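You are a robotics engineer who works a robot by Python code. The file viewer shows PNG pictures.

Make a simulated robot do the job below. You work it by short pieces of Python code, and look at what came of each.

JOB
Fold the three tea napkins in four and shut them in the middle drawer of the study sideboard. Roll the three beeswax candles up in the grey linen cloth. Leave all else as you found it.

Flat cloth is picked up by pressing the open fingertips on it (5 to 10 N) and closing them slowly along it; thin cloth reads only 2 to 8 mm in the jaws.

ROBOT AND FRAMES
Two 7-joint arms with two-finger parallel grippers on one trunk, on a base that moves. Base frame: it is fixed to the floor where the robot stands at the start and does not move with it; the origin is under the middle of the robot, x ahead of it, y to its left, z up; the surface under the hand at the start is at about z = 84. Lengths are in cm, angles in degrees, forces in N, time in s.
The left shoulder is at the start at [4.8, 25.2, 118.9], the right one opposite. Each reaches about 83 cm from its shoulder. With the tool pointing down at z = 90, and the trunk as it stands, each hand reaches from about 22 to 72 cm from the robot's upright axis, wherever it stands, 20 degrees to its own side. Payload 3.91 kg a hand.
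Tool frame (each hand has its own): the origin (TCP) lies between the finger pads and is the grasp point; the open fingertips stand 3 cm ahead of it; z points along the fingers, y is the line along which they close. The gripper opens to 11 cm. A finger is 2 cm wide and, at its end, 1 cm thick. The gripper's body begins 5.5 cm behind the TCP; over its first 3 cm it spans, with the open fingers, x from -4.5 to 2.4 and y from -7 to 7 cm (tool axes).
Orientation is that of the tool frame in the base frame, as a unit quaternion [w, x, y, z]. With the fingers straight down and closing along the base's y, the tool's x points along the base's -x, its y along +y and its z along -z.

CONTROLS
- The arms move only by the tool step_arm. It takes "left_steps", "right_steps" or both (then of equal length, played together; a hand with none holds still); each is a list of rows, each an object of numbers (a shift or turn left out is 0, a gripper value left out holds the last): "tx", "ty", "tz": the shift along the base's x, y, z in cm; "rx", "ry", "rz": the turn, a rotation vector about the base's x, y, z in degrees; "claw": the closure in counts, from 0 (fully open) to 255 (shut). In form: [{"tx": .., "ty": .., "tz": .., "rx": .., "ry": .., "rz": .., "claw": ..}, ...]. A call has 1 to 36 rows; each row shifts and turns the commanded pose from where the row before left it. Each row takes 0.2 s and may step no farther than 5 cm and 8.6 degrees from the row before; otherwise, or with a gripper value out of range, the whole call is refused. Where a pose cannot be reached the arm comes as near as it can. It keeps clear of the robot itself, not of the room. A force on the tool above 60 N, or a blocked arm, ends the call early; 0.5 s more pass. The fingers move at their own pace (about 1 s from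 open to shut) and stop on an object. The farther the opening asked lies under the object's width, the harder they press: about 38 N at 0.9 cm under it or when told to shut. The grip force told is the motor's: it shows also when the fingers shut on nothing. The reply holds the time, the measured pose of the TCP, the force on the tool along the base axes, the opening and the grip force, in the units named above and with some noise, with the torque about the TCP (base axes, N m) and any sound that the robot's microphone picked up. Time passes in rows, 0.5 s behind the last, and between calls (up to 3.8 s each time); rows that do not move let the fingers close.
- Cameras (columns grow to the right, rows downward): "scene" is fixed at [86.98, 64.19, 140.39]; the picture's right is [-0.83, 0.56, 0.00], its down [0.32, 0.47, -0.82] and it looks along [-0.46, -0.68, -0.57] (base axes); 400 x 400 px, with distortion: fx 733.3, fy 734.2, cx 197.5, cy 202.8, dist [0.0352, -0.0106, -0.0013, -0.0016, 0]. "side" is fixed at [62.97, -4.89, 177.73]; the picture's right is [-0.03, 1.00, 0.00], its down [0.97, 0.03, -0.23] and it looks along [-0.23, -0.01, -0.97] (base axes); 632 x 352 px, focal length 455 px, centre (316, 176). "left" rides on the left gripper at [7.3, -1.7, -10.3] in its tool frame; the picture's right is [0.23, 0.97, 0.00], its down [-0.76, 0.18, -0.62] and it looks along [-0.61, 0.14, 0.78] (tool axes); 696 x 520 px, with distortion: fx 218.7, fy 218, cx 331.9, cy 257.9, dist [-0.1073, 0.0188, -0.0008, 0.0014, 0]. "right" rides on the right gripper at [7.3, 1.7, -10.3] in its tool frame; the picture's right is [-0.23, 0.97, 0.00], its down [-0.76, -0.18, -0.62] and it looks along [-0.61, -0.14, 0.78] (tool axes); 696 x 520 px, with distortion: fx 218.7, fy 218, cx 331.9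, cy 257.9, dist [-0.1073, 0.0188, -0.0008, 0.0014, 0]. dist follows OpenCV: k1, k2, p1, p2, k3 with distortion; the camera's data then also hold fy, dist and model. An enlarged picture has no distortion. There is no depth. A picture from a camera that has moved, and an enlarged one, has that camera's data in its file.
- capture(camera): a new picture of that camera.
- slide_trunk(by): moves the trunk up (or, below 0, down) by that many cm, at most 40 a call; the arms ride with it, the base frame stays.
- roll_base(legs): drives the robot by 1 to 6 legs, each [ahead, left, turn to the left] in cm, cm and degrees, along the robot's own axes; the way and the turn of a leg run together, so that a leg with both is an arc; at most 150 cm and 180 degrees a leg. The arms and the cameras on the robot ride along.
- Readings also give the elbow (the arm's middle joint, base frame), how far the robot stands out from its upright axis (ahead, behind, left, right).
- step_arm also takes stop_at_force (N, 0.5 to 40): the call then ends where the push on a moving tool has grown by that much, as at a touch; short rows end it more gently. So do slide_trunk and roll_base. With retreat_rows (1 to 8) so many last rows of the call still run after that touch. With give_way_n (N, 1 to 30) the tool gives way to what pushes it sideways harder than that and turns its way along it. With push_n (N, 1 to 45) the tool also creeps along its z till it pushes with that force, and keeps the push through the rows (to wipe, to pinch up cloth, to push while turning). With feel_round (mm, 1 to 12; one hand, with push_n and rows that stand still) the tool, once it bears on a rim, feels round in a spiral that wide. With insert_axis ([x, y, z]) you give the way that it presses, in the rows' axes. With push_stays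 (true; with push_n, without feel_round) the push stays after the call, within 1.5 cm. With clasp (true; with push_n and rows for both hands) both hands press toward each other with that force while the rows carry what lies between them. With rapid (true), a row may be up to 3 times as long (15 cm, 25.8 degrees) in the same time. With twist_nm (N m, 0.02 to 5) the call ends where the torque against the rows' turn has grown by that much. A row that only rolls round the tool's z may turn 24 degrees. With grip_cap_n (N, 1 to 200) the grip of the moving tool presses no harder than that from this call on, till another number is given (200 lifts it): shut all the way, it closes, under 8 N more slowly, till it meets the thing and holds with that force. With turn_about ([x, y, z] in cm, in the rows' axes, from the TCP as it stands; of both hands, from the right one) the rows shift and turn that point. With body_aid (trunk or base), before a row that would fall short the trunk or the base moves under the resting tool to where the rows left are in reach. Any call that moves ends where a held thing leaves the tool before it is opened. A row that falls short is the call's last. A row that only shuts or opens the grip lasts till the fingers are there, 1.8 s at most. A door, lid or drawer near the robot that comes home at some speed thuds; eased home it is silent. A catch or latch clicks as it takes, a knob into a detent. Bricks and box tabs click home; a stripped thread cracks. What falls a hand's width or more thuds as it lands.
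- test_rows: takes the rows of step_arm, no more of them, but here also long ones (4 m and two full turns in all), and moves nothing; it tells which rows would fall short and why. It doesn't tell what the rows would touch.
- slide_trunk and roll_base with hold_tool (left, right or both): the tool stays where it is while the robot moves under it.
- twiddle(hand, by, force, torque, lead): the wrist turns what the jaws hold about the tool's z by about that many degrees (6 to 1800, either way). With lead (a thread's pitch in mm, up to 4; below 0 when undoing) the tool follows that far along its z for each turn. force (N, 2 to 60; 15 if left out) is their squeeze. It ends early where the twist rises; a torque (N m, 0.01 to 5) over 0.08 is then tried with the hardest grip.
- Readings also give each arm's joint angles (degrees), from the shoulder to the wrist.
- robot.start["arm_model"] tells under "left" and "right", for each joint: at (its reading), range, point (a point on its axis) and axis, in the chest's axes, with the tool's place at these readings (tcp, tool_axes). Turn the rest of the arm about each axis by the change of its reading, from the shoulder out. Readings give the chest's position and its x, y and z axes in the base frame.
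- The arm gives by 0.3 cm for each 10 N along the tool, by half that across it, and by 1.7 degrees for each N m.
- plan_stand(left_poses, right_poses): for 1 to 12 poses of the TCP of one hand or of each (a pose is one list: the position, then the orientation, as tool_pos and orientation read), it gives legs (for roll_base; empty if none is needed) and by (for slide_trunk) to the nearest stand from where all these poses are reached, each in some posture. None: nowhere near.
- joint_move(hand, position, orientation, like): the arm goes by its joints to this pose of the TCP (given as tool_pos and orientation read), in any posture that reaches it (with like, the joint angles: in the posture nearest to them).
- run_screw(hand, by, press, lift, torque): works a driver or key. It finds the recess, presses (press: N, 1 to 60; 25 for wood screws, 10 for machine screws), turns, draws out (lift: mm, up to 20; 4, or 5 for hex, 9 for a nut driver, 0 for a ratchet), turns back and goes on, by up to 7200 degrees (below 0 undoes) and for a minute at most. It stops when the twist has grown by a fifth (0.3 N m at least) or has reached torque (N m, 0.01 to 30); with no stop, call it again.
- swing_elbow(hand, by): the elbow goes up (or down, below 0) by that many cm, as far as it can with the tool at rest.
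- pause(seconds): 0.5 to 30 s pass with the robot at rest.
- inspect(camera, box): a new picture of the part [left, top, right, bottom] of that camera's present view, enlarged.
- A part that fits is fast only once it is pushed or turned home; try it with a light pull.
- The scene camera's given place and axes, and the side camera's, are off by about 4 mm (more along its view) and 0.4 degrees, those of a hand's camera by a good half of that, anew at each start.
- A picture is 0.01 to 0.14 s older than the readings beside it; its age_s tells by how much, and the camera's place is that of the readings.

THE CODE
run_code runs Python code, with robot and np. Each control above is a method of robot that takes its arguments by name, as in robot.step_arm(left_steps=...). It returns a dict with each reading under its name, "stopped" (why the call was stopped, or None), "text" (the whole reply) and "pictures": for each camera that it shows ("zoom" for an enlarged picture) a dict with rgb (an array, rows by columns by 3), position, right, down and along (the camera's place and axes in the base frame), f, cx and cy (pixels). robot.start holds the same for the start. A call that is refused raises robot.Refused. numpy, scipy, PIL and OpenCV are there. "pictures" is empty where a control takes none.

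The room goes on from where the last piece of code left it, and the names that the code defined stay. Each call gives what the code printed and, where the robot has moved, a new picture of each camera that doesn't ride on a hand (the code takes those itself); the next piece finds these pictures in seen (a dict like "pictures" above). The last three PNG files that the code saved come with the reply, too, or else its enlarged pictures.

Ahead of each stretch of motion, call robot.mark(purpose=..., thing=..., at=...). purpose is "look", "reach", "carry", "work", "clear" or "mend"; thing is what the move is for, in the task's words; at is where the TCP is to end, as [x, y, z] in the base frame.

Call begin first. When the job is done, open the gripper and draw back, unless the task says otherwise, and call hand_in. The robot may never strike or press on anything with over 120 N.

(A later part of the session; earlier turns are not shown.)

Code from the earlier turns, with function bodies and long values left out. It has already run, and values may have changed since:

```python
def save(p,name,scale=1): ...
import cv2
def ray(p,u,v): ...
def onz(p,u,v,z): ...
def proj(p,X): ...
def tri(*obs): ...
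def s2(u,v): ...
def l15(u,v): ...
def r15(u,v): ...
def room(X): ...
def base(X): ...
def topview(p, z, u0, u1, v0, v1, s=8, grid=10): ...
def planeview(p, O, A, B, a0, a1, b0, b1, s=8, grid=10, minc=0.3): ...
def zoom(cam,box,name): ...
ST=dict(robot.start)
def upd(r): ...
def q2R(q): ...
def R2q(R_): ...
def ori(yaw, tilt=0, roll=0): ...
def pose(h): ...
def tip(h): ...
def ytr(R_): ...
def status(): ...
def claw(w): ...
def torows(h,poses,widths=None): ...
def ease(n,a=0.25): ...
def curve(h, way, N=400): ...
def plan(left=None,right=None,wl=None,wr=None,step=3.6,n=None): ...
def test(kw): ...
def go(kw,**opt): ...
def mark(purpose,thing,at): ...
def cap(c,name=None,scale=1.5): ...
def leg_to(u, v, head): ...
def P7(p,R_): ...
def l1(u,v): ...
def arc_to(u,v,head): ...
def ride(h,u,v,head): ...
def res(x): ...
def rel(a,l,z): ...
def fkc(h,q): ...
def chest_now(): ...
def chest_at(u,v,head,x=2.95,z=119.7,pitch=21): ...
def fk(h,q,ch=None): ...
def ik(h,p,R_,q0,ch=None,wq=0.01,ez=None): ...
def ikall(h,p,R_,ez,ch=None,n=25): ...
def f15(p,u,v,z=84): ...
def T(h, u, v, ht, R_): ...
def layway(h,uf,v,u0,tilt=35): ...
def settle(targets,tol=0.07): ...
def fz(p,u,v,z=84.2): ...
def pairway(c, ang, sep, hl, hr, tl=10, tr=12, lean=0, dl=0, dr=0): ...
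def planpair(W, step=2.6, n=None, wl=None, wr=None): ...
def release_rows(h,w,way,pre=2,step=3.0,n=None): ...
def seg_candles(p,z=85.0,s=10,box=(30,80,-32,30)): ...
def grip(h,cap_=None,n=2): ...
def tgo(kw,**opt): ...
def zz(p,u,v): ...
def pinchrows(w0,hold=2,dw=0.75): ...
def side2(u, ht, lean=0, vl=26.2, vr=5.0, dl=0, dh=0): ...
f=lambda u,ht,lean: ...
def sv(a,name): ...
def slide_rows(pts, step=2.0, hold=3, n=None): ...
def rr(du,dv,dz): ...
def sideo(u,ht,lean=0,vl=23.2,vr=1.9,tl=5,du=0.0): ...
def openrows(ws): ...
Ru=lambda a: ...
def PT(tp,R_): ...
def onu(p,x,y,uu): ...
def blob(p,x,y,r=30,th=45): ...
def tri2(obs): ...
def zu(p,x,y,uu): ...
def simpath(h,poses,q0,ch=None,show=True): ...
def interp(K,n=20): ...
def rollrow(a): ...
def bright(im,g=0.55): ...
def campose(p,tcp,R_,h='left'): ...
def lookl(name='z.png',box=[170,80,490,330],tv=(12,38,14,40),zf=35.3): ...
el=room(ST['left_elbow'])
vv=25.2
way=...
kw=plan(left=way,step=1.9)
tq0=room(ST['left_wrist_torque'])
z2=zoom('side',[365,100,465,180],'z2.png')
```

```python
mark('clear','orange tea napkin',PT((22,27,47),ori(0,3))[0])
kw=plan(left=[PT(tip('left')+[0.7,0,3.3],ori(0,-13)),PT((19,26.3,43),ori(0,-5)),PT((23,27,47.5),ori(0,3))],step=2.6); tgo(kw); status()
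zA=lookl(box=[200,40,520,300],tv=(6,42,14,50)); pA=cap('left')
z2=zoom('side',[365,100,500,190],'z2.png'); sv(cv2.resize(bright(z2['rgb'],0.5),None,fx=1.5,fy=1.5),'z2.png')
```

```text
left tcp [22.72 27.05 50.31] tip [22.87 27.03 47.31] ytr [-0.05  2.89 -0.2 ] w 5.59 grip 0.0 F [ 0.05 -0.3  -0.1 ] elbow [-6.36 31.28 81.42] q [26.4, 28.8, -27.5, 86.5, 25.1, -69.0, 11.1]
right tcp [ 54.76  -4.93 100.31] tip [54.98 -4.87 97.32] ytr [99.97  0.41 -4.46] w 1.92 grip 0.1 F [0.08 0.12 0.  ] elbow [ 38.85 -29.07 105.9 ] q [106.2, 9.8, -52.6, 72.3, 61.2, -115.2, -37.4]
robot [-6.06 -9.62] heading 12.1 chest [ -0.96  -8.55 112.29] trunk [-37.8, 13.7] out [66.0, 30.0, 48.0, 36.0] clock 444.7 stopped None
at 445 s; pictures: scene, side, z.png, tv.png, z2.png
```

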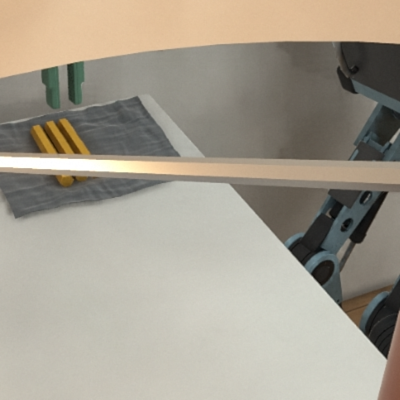

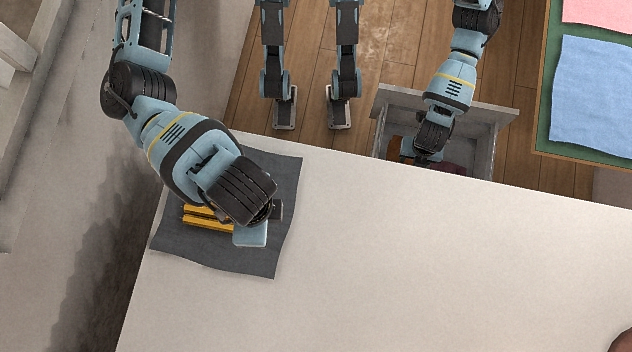

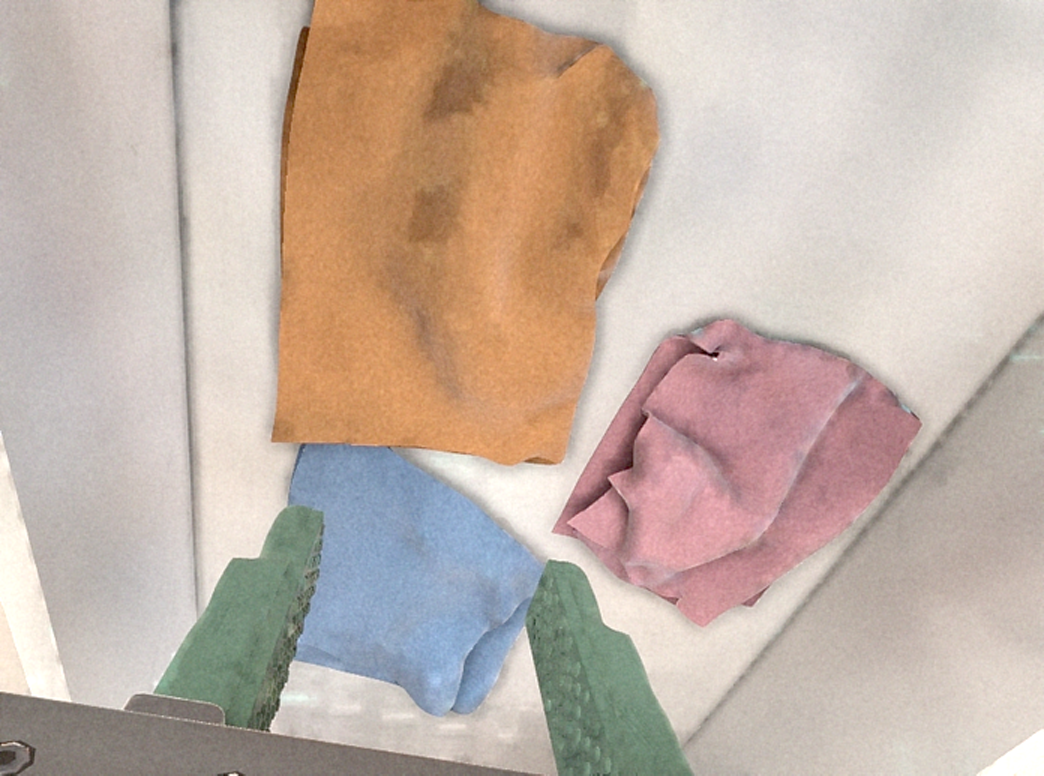

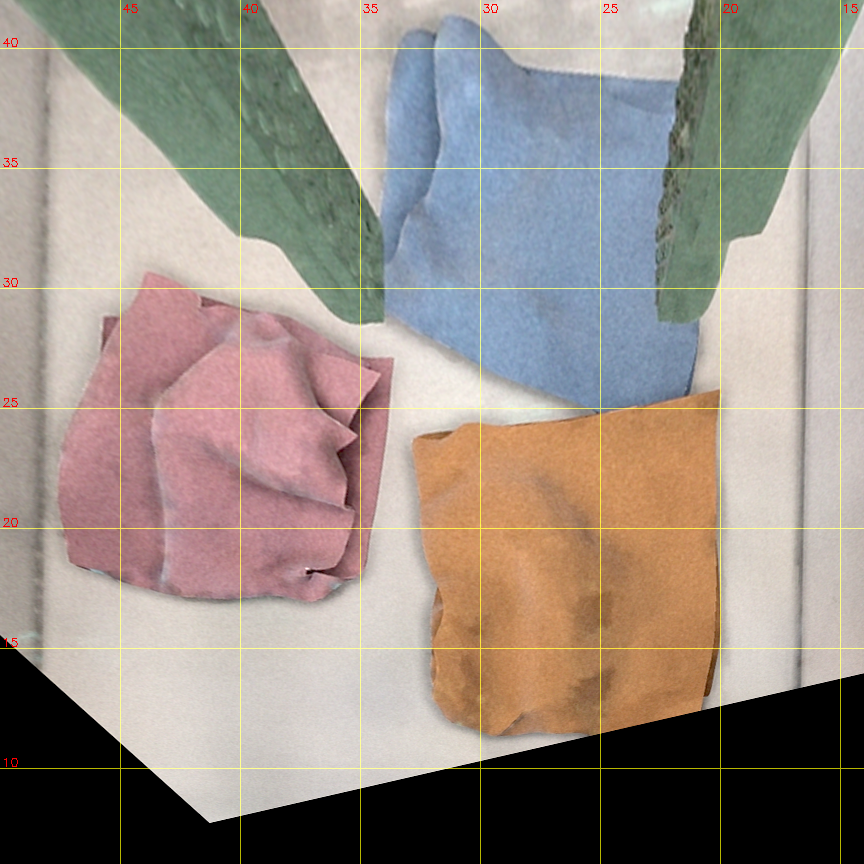

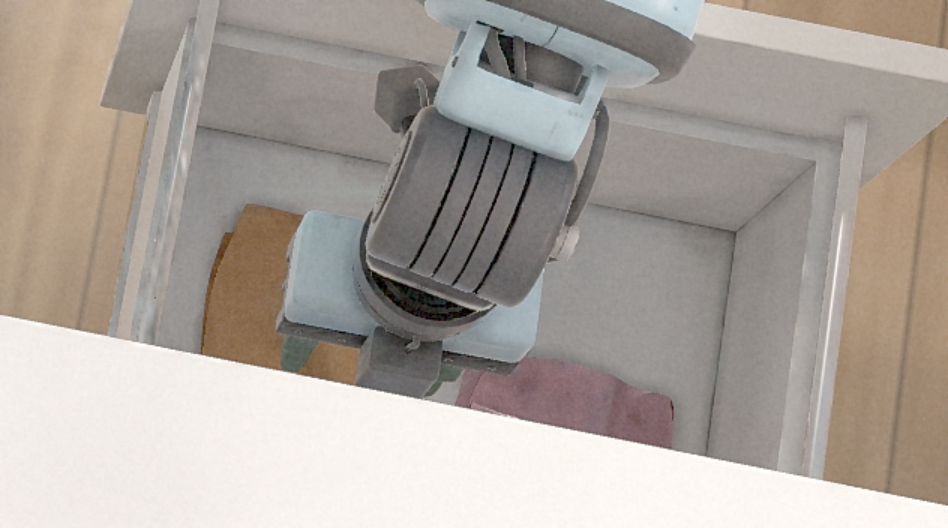

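```python
zA=robot.inspect(camera='left',box=[260,10,440,200])['pictures']['zoom']; sv(cv2.resize(bright(zA['rgb'],0.8),None,fx=1.5,fy=1.5,interpolation=cv2.INTER_CUBIC),'zA.png')
Rp=Ru(25)*ori(0,42)
mark('reach','middle drawer of the sideboard',PT((3.5,30,51),Rp)[0])
r=upd(robot.slide_trunk(by=7)); print(room(ST['left_elbow']),tip('left'))
way=[PT((21,27,60),Ru(3)*ori(0,9)),PT((12,27.5,62.5),Ru(12)*ori(0,22)),PT((1.5,29,60),Ru(21)*ori(0,36)),PT((0.5,30,54),Rp),PT((2.6,30,51.3),Rp)]
o=simpath('left',interp([pose('left')]+way,10),ST['left_joint angles'])
kw=plan(left=way[:2],wl=0.0,step=3.6); tgo(kw)
pB=cap('left'); c_=proj(pB,base(np.array([[23,32,35.]])))[0]; print(c_)
zB=robot.inspect(camera='left',box=[int(c_[0]-120),max(0,int(c_[1]-100)),int(c_[0]+120),max(0,int(c_[1]-100))+190])['pictures']['zoom']
sv(cv2.resize(bright(zB['rgb'],0.8),None,fx=1.5,fy=1.5,interpolation=cv2.INTER_CUBIC),'zB.png'); status()
```

```text
[-6.56 29.62 88.38] [22.72 26.97 54.11]
[ 18.  30. -26.  92.  23. -71.  13.] 0.0 [-8.9 31.2 89.3]
[  3.  38. -25. 111.  11. -65.  24.] 0.0 [-16.2  33.8  92.4]
[-20.  48. -30. 115. -30. -48.  57.] 0.0 [-24.7  36.2  99.6]
[-24.  41. -31.  96. -70. -39.  86.] 0.0 [-27.2  32.5  98.5]
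[-14.  37. -38.  80. -83. -41. 101.] 0.0 [-24.3  31.   95. ]
[-12.  35. -39.  78. -83. -40. 101.] 0.0 [-23.2  30.5  93.9]
[324.41 136.8 ]
left tcp [11.01 27.02 65.41] tip [12.14 27.6  62.69] ytr [-4.82 21.73 13.  ] w 0.0 grip 25.3 F [-0.47 -0.19  0.1 ] elbow [-23.34  31.52  94.59] q [-13.4, 35.8, -17.8, 117.3, -3.8, -56.3, 25.8]
right tcp [ 54.74  -4.95 107.27] tip [ 54.96  -4.89 104.28] ytr [99.98  0.49 -4.38] w 1.92 grip 0.0 F [ 0.26  0.25 -0.1 ] elbow [ 36.48 -27.66 113.11] q [97.3, 6.2, -48.4, 65.7, 54.3, -115.0, -43.3]
robot [-6.06 -9.62] heading 12.1 chest [ -3.07  -9.01 119.69] trunk [-44.8, 6.7] out [66.0, 28.0, 52.0, 34.0] clock 447.8 stopped None
at 448 s; pictures: scene, side, zA.png, zB.png
```

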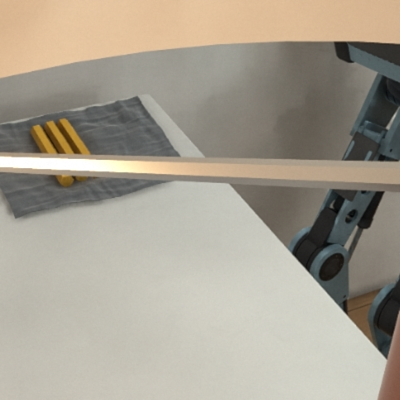

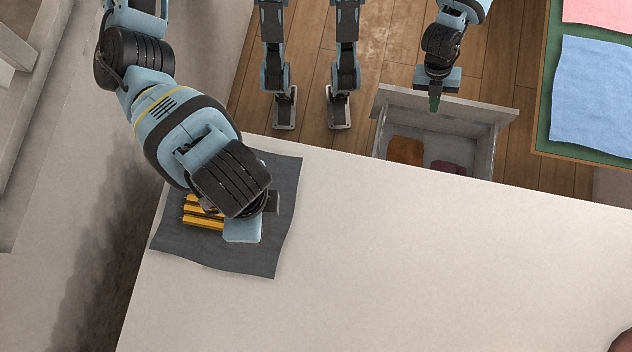

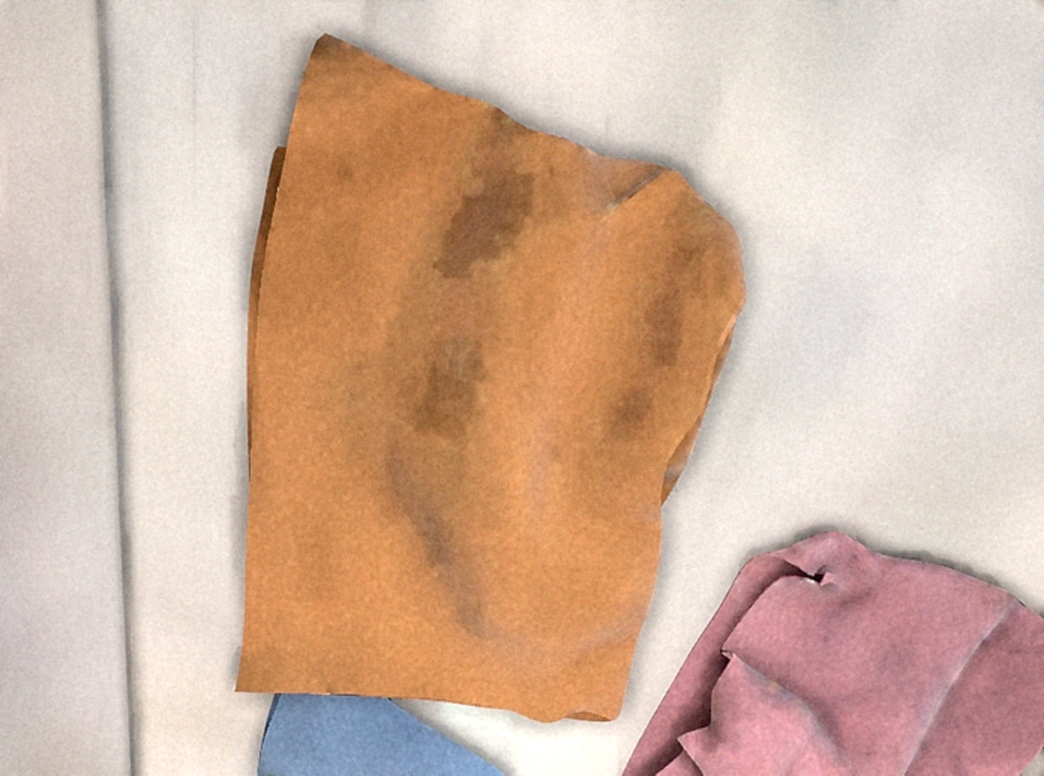

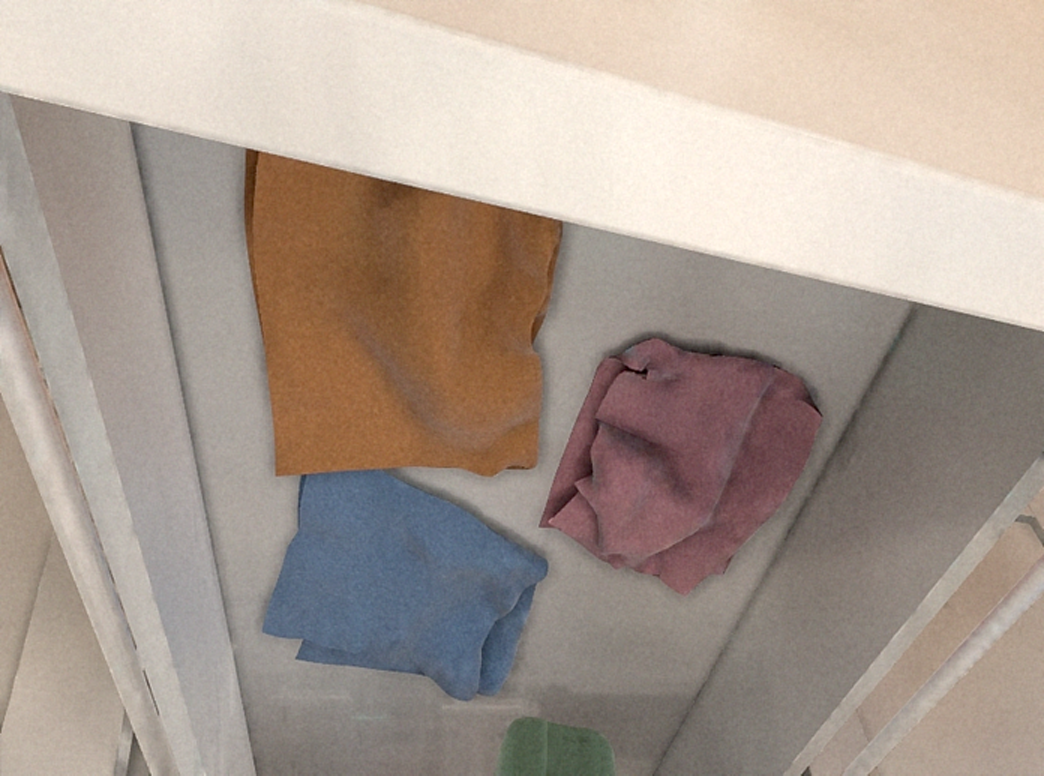

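```python
c_=proj(pB,base(np.array([[18.5,26,35.5]])))[0]; print(c_)
zB2=robot.inspect(camera='left',box=[int(c_[0]-60),int(c_[1]-50),int(c_[0]+60),int(c_[1]+50)])['pictures']['zoom']
zS=robot.inspect(camera='side',box=[378,128,438,172])['pictures']['zoom']
sv(cv2.resize(bright(zS['rgb'],0.6),None,fx=1.6,fy=1.6,interpolation=cv2.INTER_CUBIC),'zS.png')
sv(cv2.resize(bright(zB2['rgb'],0.8),None,fx=1.5,fy=1.5,interpolation=cv2.INTER_CUBIC),'zB2.png')
def hp(p,z_,box,s=16):
    a=topview(p,z_,*box,s=s,grid=0).astype(np.float32)[...,0]
    a=cv2.GaussianBlur(a,(0,0),1.2)-cv2.GaussianBlur(a,(0,0),5); return a
def sweep(p1,p2,box,zs,s=16,w=14):
    C=[]
    for z_ in zs:
        a=hp(p1,z_,box,s);b=hp(p2,z_,box,s); G=lambda x:cv2.GaussianBlur(x,(0,0),w)
        C.append(G(a*b)/np.sqrt(G(a*a)*G(b*b)+1e-6))
    C=np.array(C); return np.array(zs)[C.argmax(0)],C.max(0)
box=(10,28,17,36); H,Cm=sweep(zA,zB2,box,np.arange(33,39,0.15))
import matplotlib
print(np.percentile(Cm,[10,50,90]))
for u_ in np.arange(25,12,-1.5):
    print('%4.1f'%u_,' '.join('%4.1f%s'%(H[int((28-u_)*16),int((36-v_)*16)],'*' if Cm[int((28-u_)*16),int((36-v_)*16)]>0.4 else ' ') for v_ in np.arange(32,19.9,-1)))
```

```text
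[292.7  108.71]
Traceback (most recent call last):
  File "code160", line 16, in <module>
    import matplotlib
ModuleNotFoundError: No module named 'matplotlib'
at 448 s; pictures: zS.png, zB2.png
```

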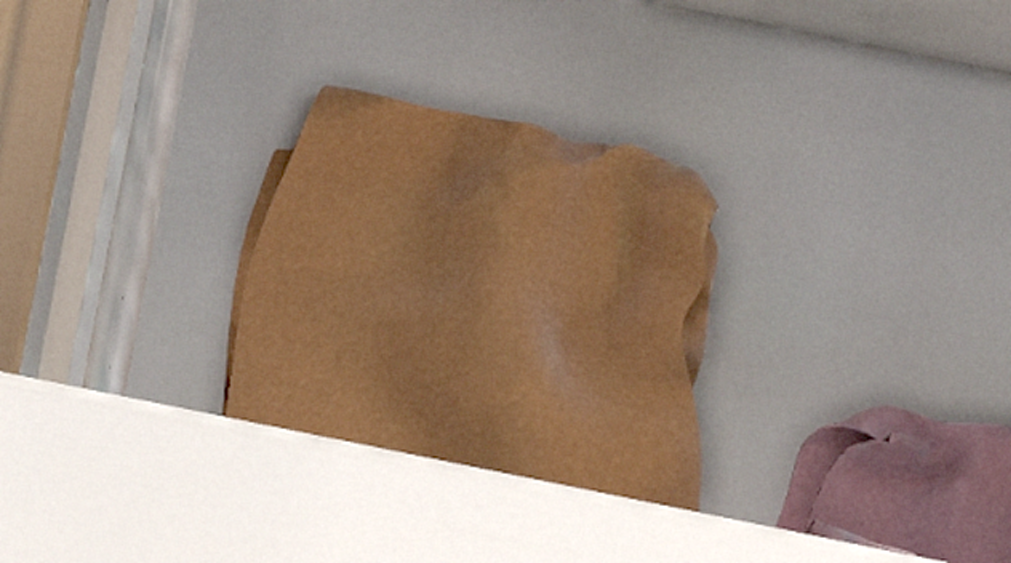

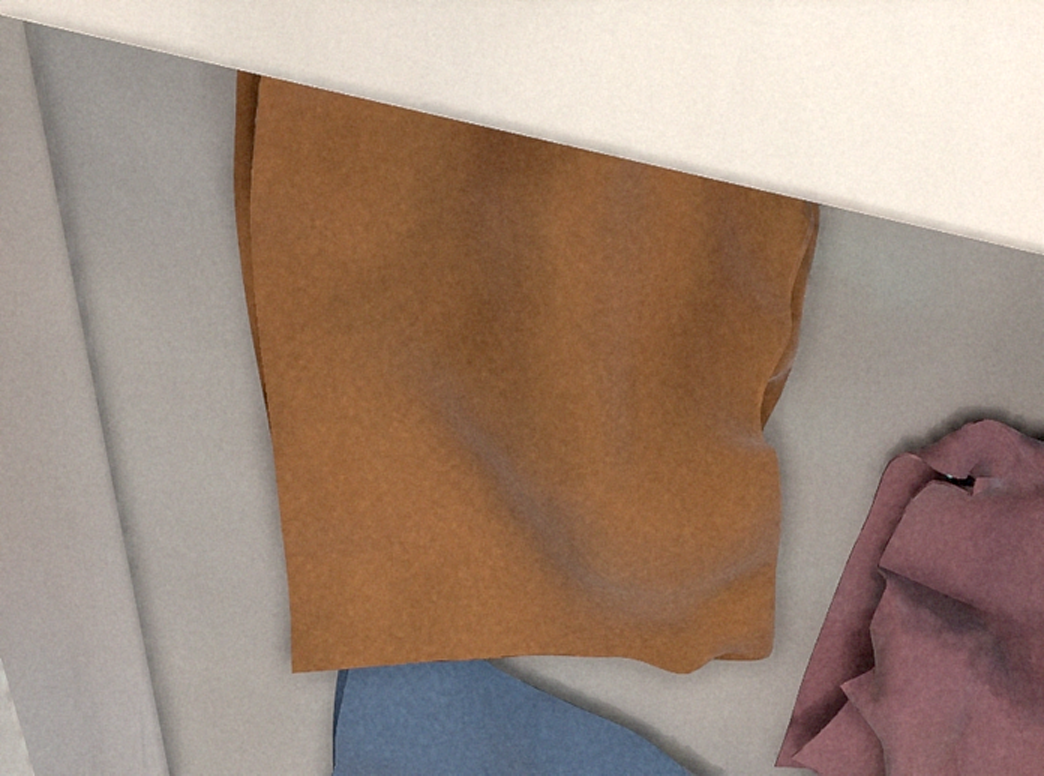

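```python
print(np.percentile(Cm,[10,50,90]))
def showH(H,Cm,box,us,vs,th=0.3):
    print('     '+' '.join('%4.0f '%v_ for v_ in vs))
    for u_ in us:
        print('%4.1f'%u_,' '.join('%4.1f%s'%(H[int((box[1]-u_)*16),int((box[3]-v_)*16)],'*' if Cm[int((box[1]-u_)*16),int((box[3]-v_)*16)]>th else ' ') for v_ in vs))
showH(H,Cm,box,np.arange(25,12,-1.5),np.arange(32,19.9,-1))
for nm,a_,b_ in (('far right',(235,691),(293,672)),('far left',(618,718),(772,657)),('lower left vanish',(662,508),(762,430)),('ridge tip',(490,635),(660,615))):
    X,e=tri2([(zA,a_[0]/1.5-.17,a_[1]/1.5-.17),(zB2,b_[0]/1.5-.17,b_[1]/1.5-.17)]); print(nm,X.round(1),round(e[0],2))
```

```text
[0.06 0.28 0.79]
       32    31    30    29    28    27    26    25    24    23    22    21    20 
25.0 33.7* 33.7* 34.0* 34.6* 35.1* 35.1* 34.6* 34.6* 34.6* 34.6* 34.6* 34.6* 33.0 
23.5 34.0  34.0* 34.2* 34.5* 35.5* 35.4* 34.6* 34.6* 34.6* 34.6* 34.8* 33.0  33.0*
22.0 33.0  33.9  33.0  33.0  36.0  36.0  36.0  35.4  33.4  33.0  34.0  33.0* 33.0*
20.5 38.8  38.8  33.0  33.0  37.3  37.3* 37.8* 37.9* 37.6  37.5  33.0  33.0* 33.0*
19.0 38.8  38.8  38.8  38.8  37.3  38.4  37.9* 37.9* 37.6* 37.2  33.1  33.0  33.0*
17.5 38.8  38.8* 38.8  38.8  38.8  33.0  33.6  33.6  33.4  33.4  33.1  33.0  33.0 
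16.0 38.8  33.1  33.1  33.6  33.7  35.1  35.1  35.1  33.7  38.8  33.4  33.3* 33.1*
14.5 34.3  33.1  34.8  37.3  33.6  33.4  37.6  36.0  35.1  34.0  34.2  33.7  33.6 
13.0 38.7  38.8  38.8  37.2  33.7  34.0  37.8  37.9  38.1  38.1* 37.9* 37.9* 37.8*
far right [26.2 19.7 34.5] 0.13
far left [23.5 32.6 35.5] 0.23
lower left vanish [17.4 31.1 36.7] 0.33
ridge tip [21.3 28.2 37.9] 0.59
at 448 s; pictures: none, as the robot has not moved
```

```python
mark('mend','orange tea napkin',PT((23.1,24.5,35.3),ori(0,2))[0])
kw=plan(left=[PT((19.5,26,58.5),Ru(3)*ori(0,10)),PT((22.8,24.8,50),ori(0,3))],wl=4.6,step=3.6); tgo(kw); print(room(ST['left_elbow']))
r=upd(robot.slide_trunk(by=-7)); tq0=room(ST['left_wrist_torque'])
z=lookl(box=[200,60,480,290],tv=(10,36,14,40),zf=34.9)
kw=plan(left=[PT((23.0,24.5,36.3),Ru(0.5)*ori(0,2))],step=2.5); tgo(kw)
r=go(dict(left_steps=[dict(tx=0.)]*4),push_n=10)
status(); tq=room(ST['left_wrist_torque'])-tq0; F=room(ST['left_wrist_force']); print(tq,'imbalance',tq[0]-0.03*F[1])
z=lookl(name='z1.png',tv=(10,36,14,40),zf=35.2)
```

```text
[-4.92 27.16 87.5 ]
left tcp [22.96 24.44 38.34] tip [23.07 24.47 35.34] ytr [0.27 2.14 0.53] w 4.59 grip 0.1 F [-2.17  1.34 12.7 ] elbow [ 0.31 23.42 78.99] q [35.1, 12.1, -24.6, 48.4, 17.1, -48.3, 0.8]
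right tcp [ 54.7   -4.99 100.32] tip [54.92 -4.93 97.33] ytr [99.98  0.49 -4.38] w 1.92 grip 0.0 F [ 0.28  0.15 -0.1 ] elbow [ 38.85 -29.08 105.92] q [106.2, 9.8, -52.7, 72.3, 61.3, -115.1, -37.4]
robot [-6.06 -9.62] heading 12.1 chest [ -1.02  -8.58 112.31] trunk [-37.8, 13.7] out [66.0, 30.0, 38.0, 36.0] clock 453.9 stopped None
[-0.02  0.1  -0.01] imbalance -0.057715433885014156
at 454 s; pictures: scene, side, z.png, z1.png, tv.png
```

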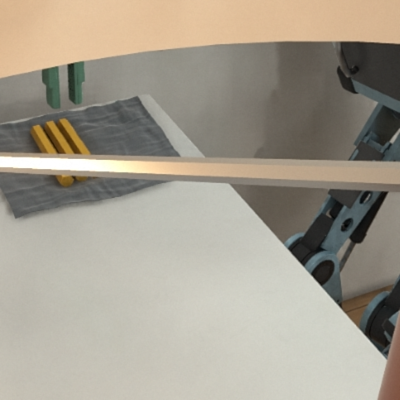

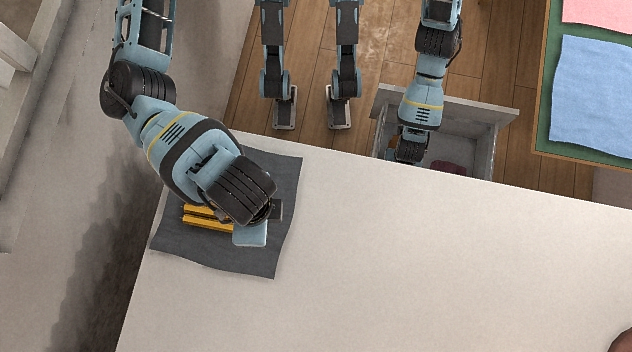

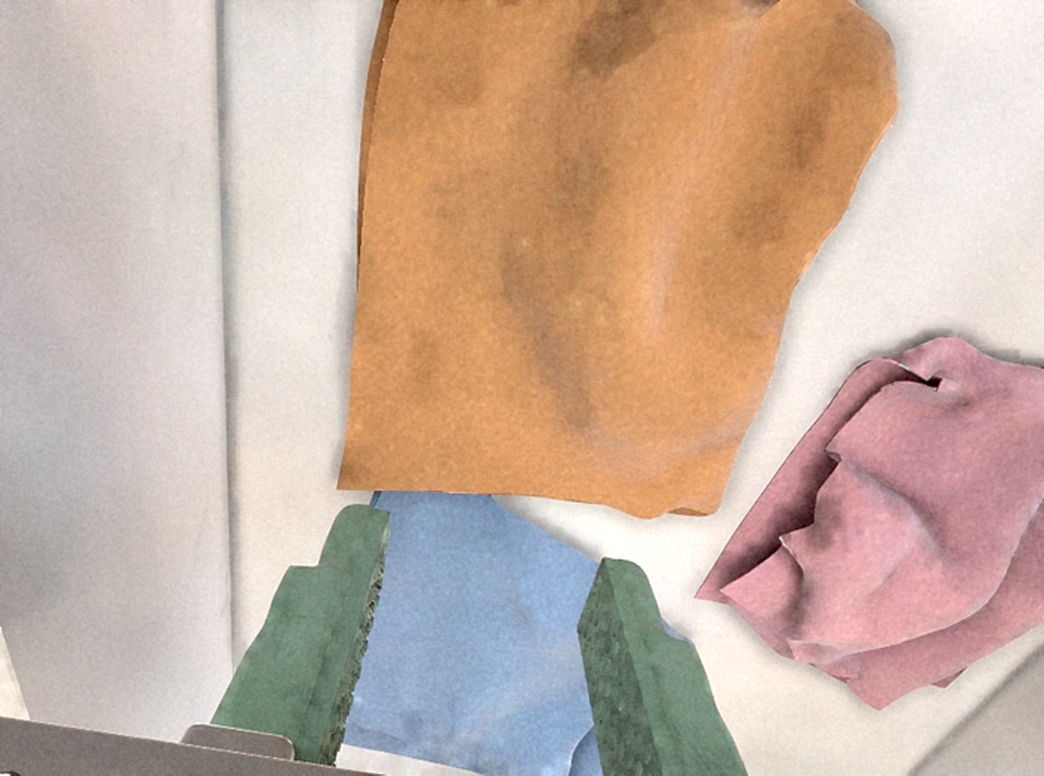

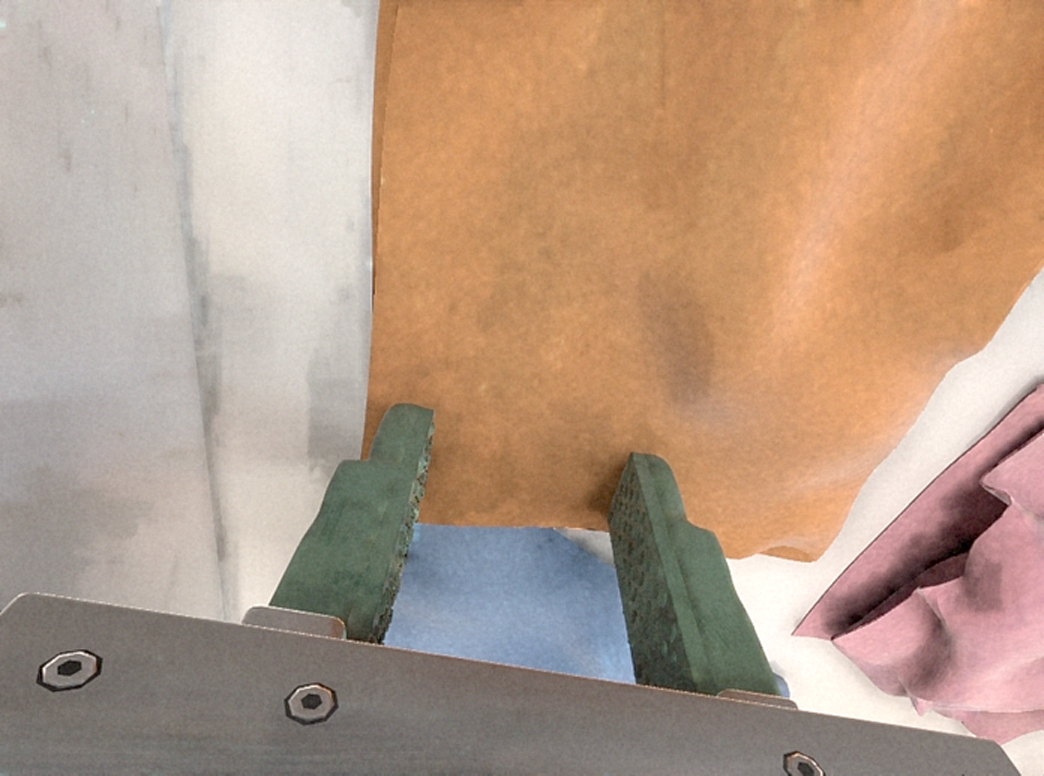

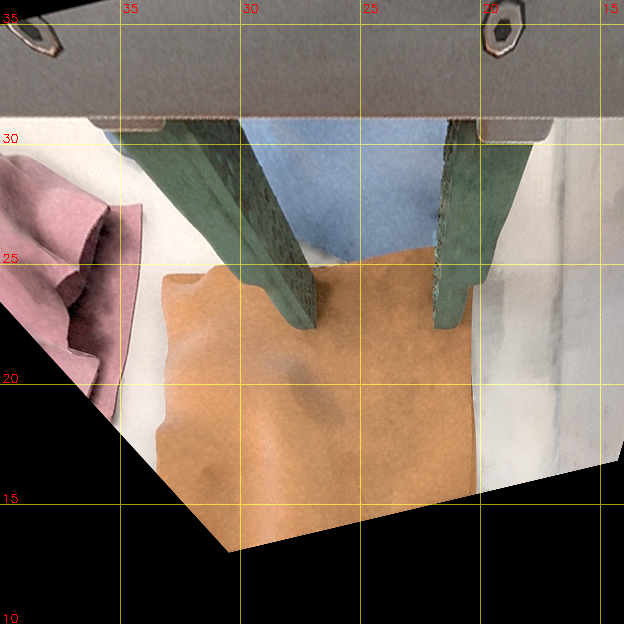

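```python
r=go(dict(left_steps=pinchrows(4.6,hold=0,dw=0.65)),push_n=10); print(ST['left_width'],ST['left_grasp_force'])
kw=plan(left=[PT((22.3,25,38.8),ori(0,1)),PT((19.8,25.5,42.6),ori(0,-3)),PT((16.0,25.8,45.0),ori(0,-8))],step=2.0); tgo(kw); status()
z=lookl(tv=(6,32,14,40),zf=35.0)
zS=robot.inspect(camera='side',box=[370,110,460,180])['pictures']['zoom']; sv(cv2.resize(bright(zS['rgb'],0.6),None,fx=1.6,fy=1.6,interpolation=cv2.INTER_CUBIC),'zS.png')
```

```text
0.78 4.1
left tcp [16.31 25.89 47.59] tip [15.88 25.89 44.62] ytr [-0.21 -8.18 -0.04] w 0.3 grip 36.3 F [ 0.14  0.33 -0.1 ] elbow [-8.53 28.05 80.21] q [21.0, 23.3, -21.7, 84.0, 20.7, -76.8, 5.9]
right tcp [ 54.75  -4.97 100.31] tip [54.97 -4.91 97.32] ytr [99.98  0.49 -4.38] w 1.92 grip 0.1 F [ 0.18  0.13 -0.1 ] elbow [ 38.87 -29.16 105.88] q [106.2, 9.8, -52.7, 72.3, 61.3, -115.1, -37.4]
robot [-6.06 -9.62] heading 12.1 chest [ -0.98  -8.54 112.3 ] trunk [-37.8, 13.7] out [66.0, 30.0, 45.0, 36.0] clock 463.8 stopped None
at 464 s; pictures: scene, side, z.png, tv.png, zS.png
```

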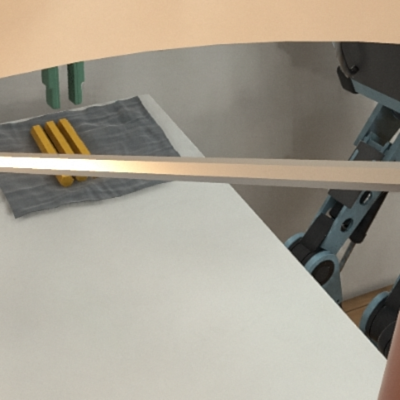

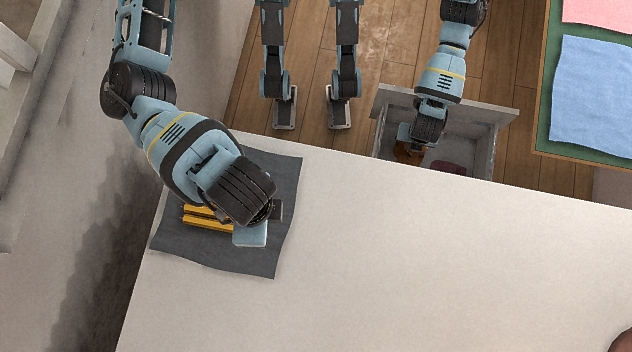

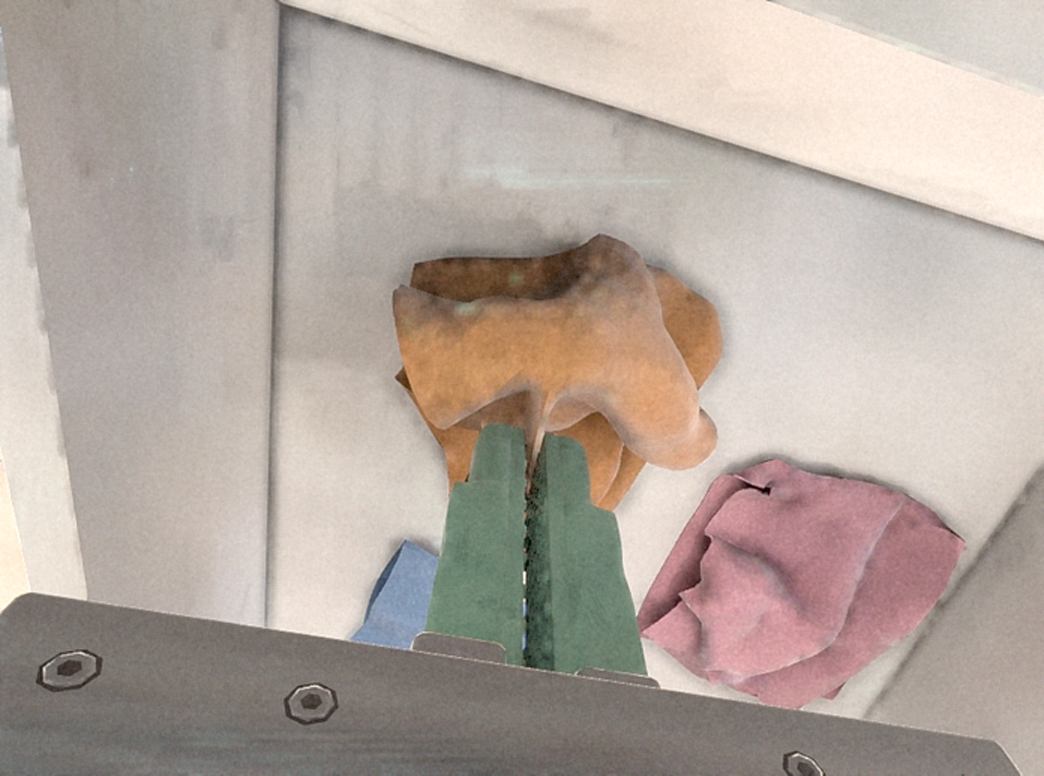

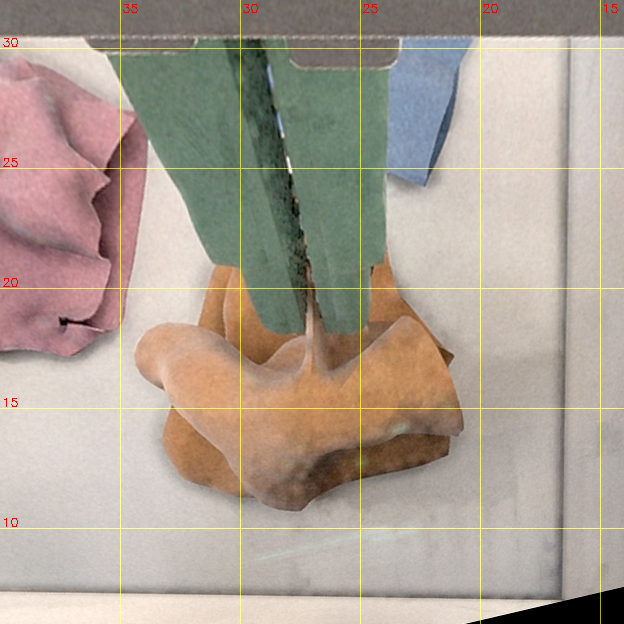

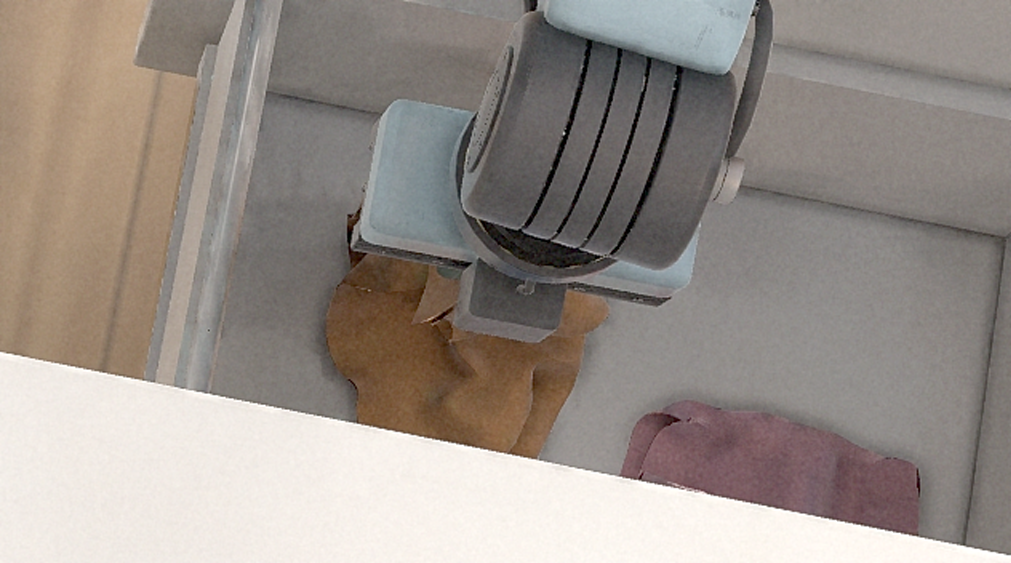

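```python
r=upd(robot.slide_trunk(by=7)); print(room(ST['left_elbow']),tip('left'))
kw=plan(left=[PT((18.5,26,57),ori(0,-3)),PT((23,26,63),ori(0,8))],step=2.6); tgo(kw); status()
z=lookl(box=[220,60,440,280],tv=(6,32,14,40),zf=35.0)
zS=robot.inspect(camera='side',box=[375,100,475,180])['pictures']['zoom']; sv(cv2.resize(bright(zS['rgb'],0.6),None,fx=1.6,fy=1.6,interpolation=cv2.INTER_CUBIC),'zS.png')
```

```text
[-8.69 27.21 87.5 ] [15.68 25.84 51.51]
left tcp [22.75 26.02 66.12] tip [23.16 26.02 63.15] ytr [0.03 7.82 0.11] w 0.3 grip 36.5 F [-0.1  -0.02 -0.3 ] elbow [-10.3   29.45  88.6 ] q [14.1, 26.2, -16.9, 103.5, 21.4, -80.7, 8.9]
right tcp [ 54.72  -4.96 107.27] tip [ 54.94  -4.9  104.28] ytr [99.97  0.33 -4.21] w 1.92 grip 0.0 F [ 0.1   0.02 -0.1 ] elbow [ 36.46 -27.57 113.1 ] q [97.6, 6.1, -48.6, 65.3, 54.5, -115.2, -43.3]
robot [-6.06 -9.62] heading 12.1 chest [ -3.05  -9.02 119.65] trunk [-44.8, 6.7] out [66.0, 28.0, 46.0, 34.0] clock 468.1 stopped None
at 469 s; pictures: scene, side, z.png, tv.png, zS.png
```

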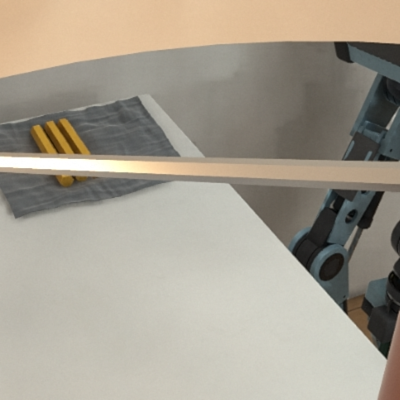

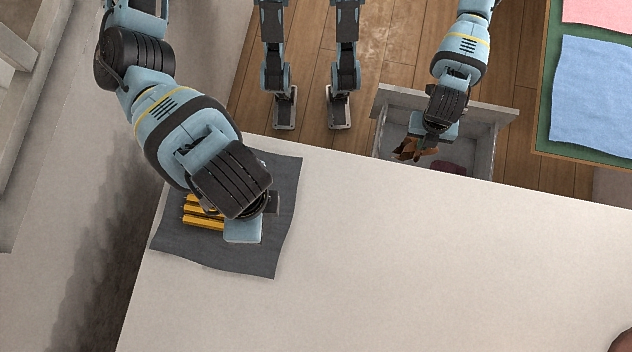

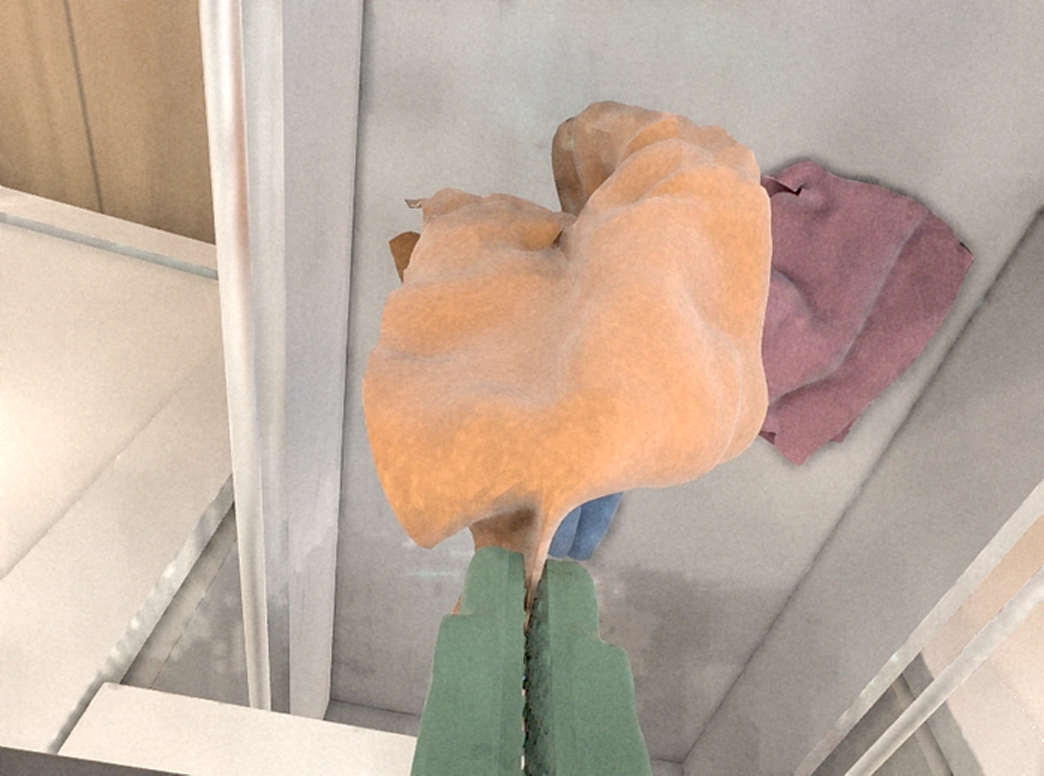

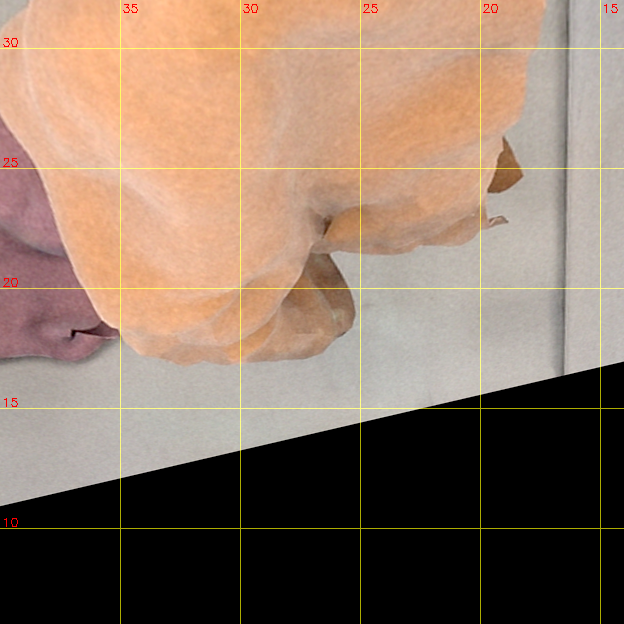

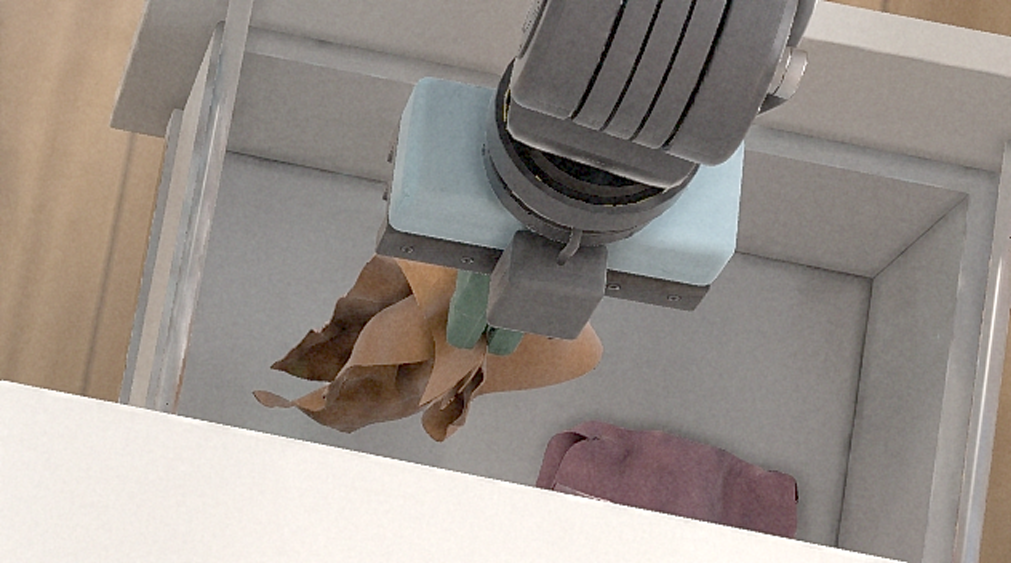

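```python
mark('mend','orange tea napkin',T('left',62,20.5,1.5,ori(0,25))[0])
way=[PT((24.5,22.5,78),ori(0,6)),PT((29,20.5,94),ori(0,4)),PT((38,20.5,96.5),ori(0,4)),PT((47,20.5,92),ori(0,8))]
o=simpath('left',interp([pose('left')]+way,8),ST['left_joint angles'])
kw=plan(left=way,step=3.0); print(len(kw['left_steps'])); tgo(kw); status()
pl=cap('left','l.png'); z=zoom('scene',[180,180,400,400],'z.png')
```

```text
[ 16.  26. -16. 116.  23. -95.  13.] 0.0 [-9.2 29.7 88.6]
[  47.   41.  -34.  130.   52. -114.   43.] 0.0 [ 2.6 39.  96.5]
[  75.   40.  -47.  117.   69. -114.   49.] 0.0 [ 11.7  40.2 104.8]
[  82.   31.  -51.   97.   62. -109.   38.] 0.0 [ 16.4  36.6 106.1]
[  82.   27.  -53.   86.   56. -102.   32.] 0.0 [ 17.8  34.5 105.4]
22
left tcp [46.64 20.49 94.98] tip [47.06 20.49 92.01] ytr [ 0.15  7.94 -0.  ] w 0.3 grip 36.1 F [-0.37  0.34 -0.2 ] elbow [ 18.    36.5  109.18] q [89.7, 31.0, -66.3, 85.7, 65.9, -93.9, 36.5]
right tcp [ 54.72  -4.96 107.29] tip [ 54.94  -4.9  104.3 ] ytr [99.97  0.33 -4.21] w 1.92 grip 0.0 F [ 0.12 -0.08 -0.2 ] elbow [ 36.47 -27.55 113.2 ] q [97.6, 6.1, -48.6, 65.3, 54.5, -115.1, -43.4]
robot [-6.06 -9.62] heading 12.1 chest [ -3.07  -9.02 119.69] trunk [-44.8, 6.7] out [66.0, 28.0, 48.0, 34.0] clock 473.7 stopped None
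at 474 s; pictures: scene, side, l.png, z.png
```

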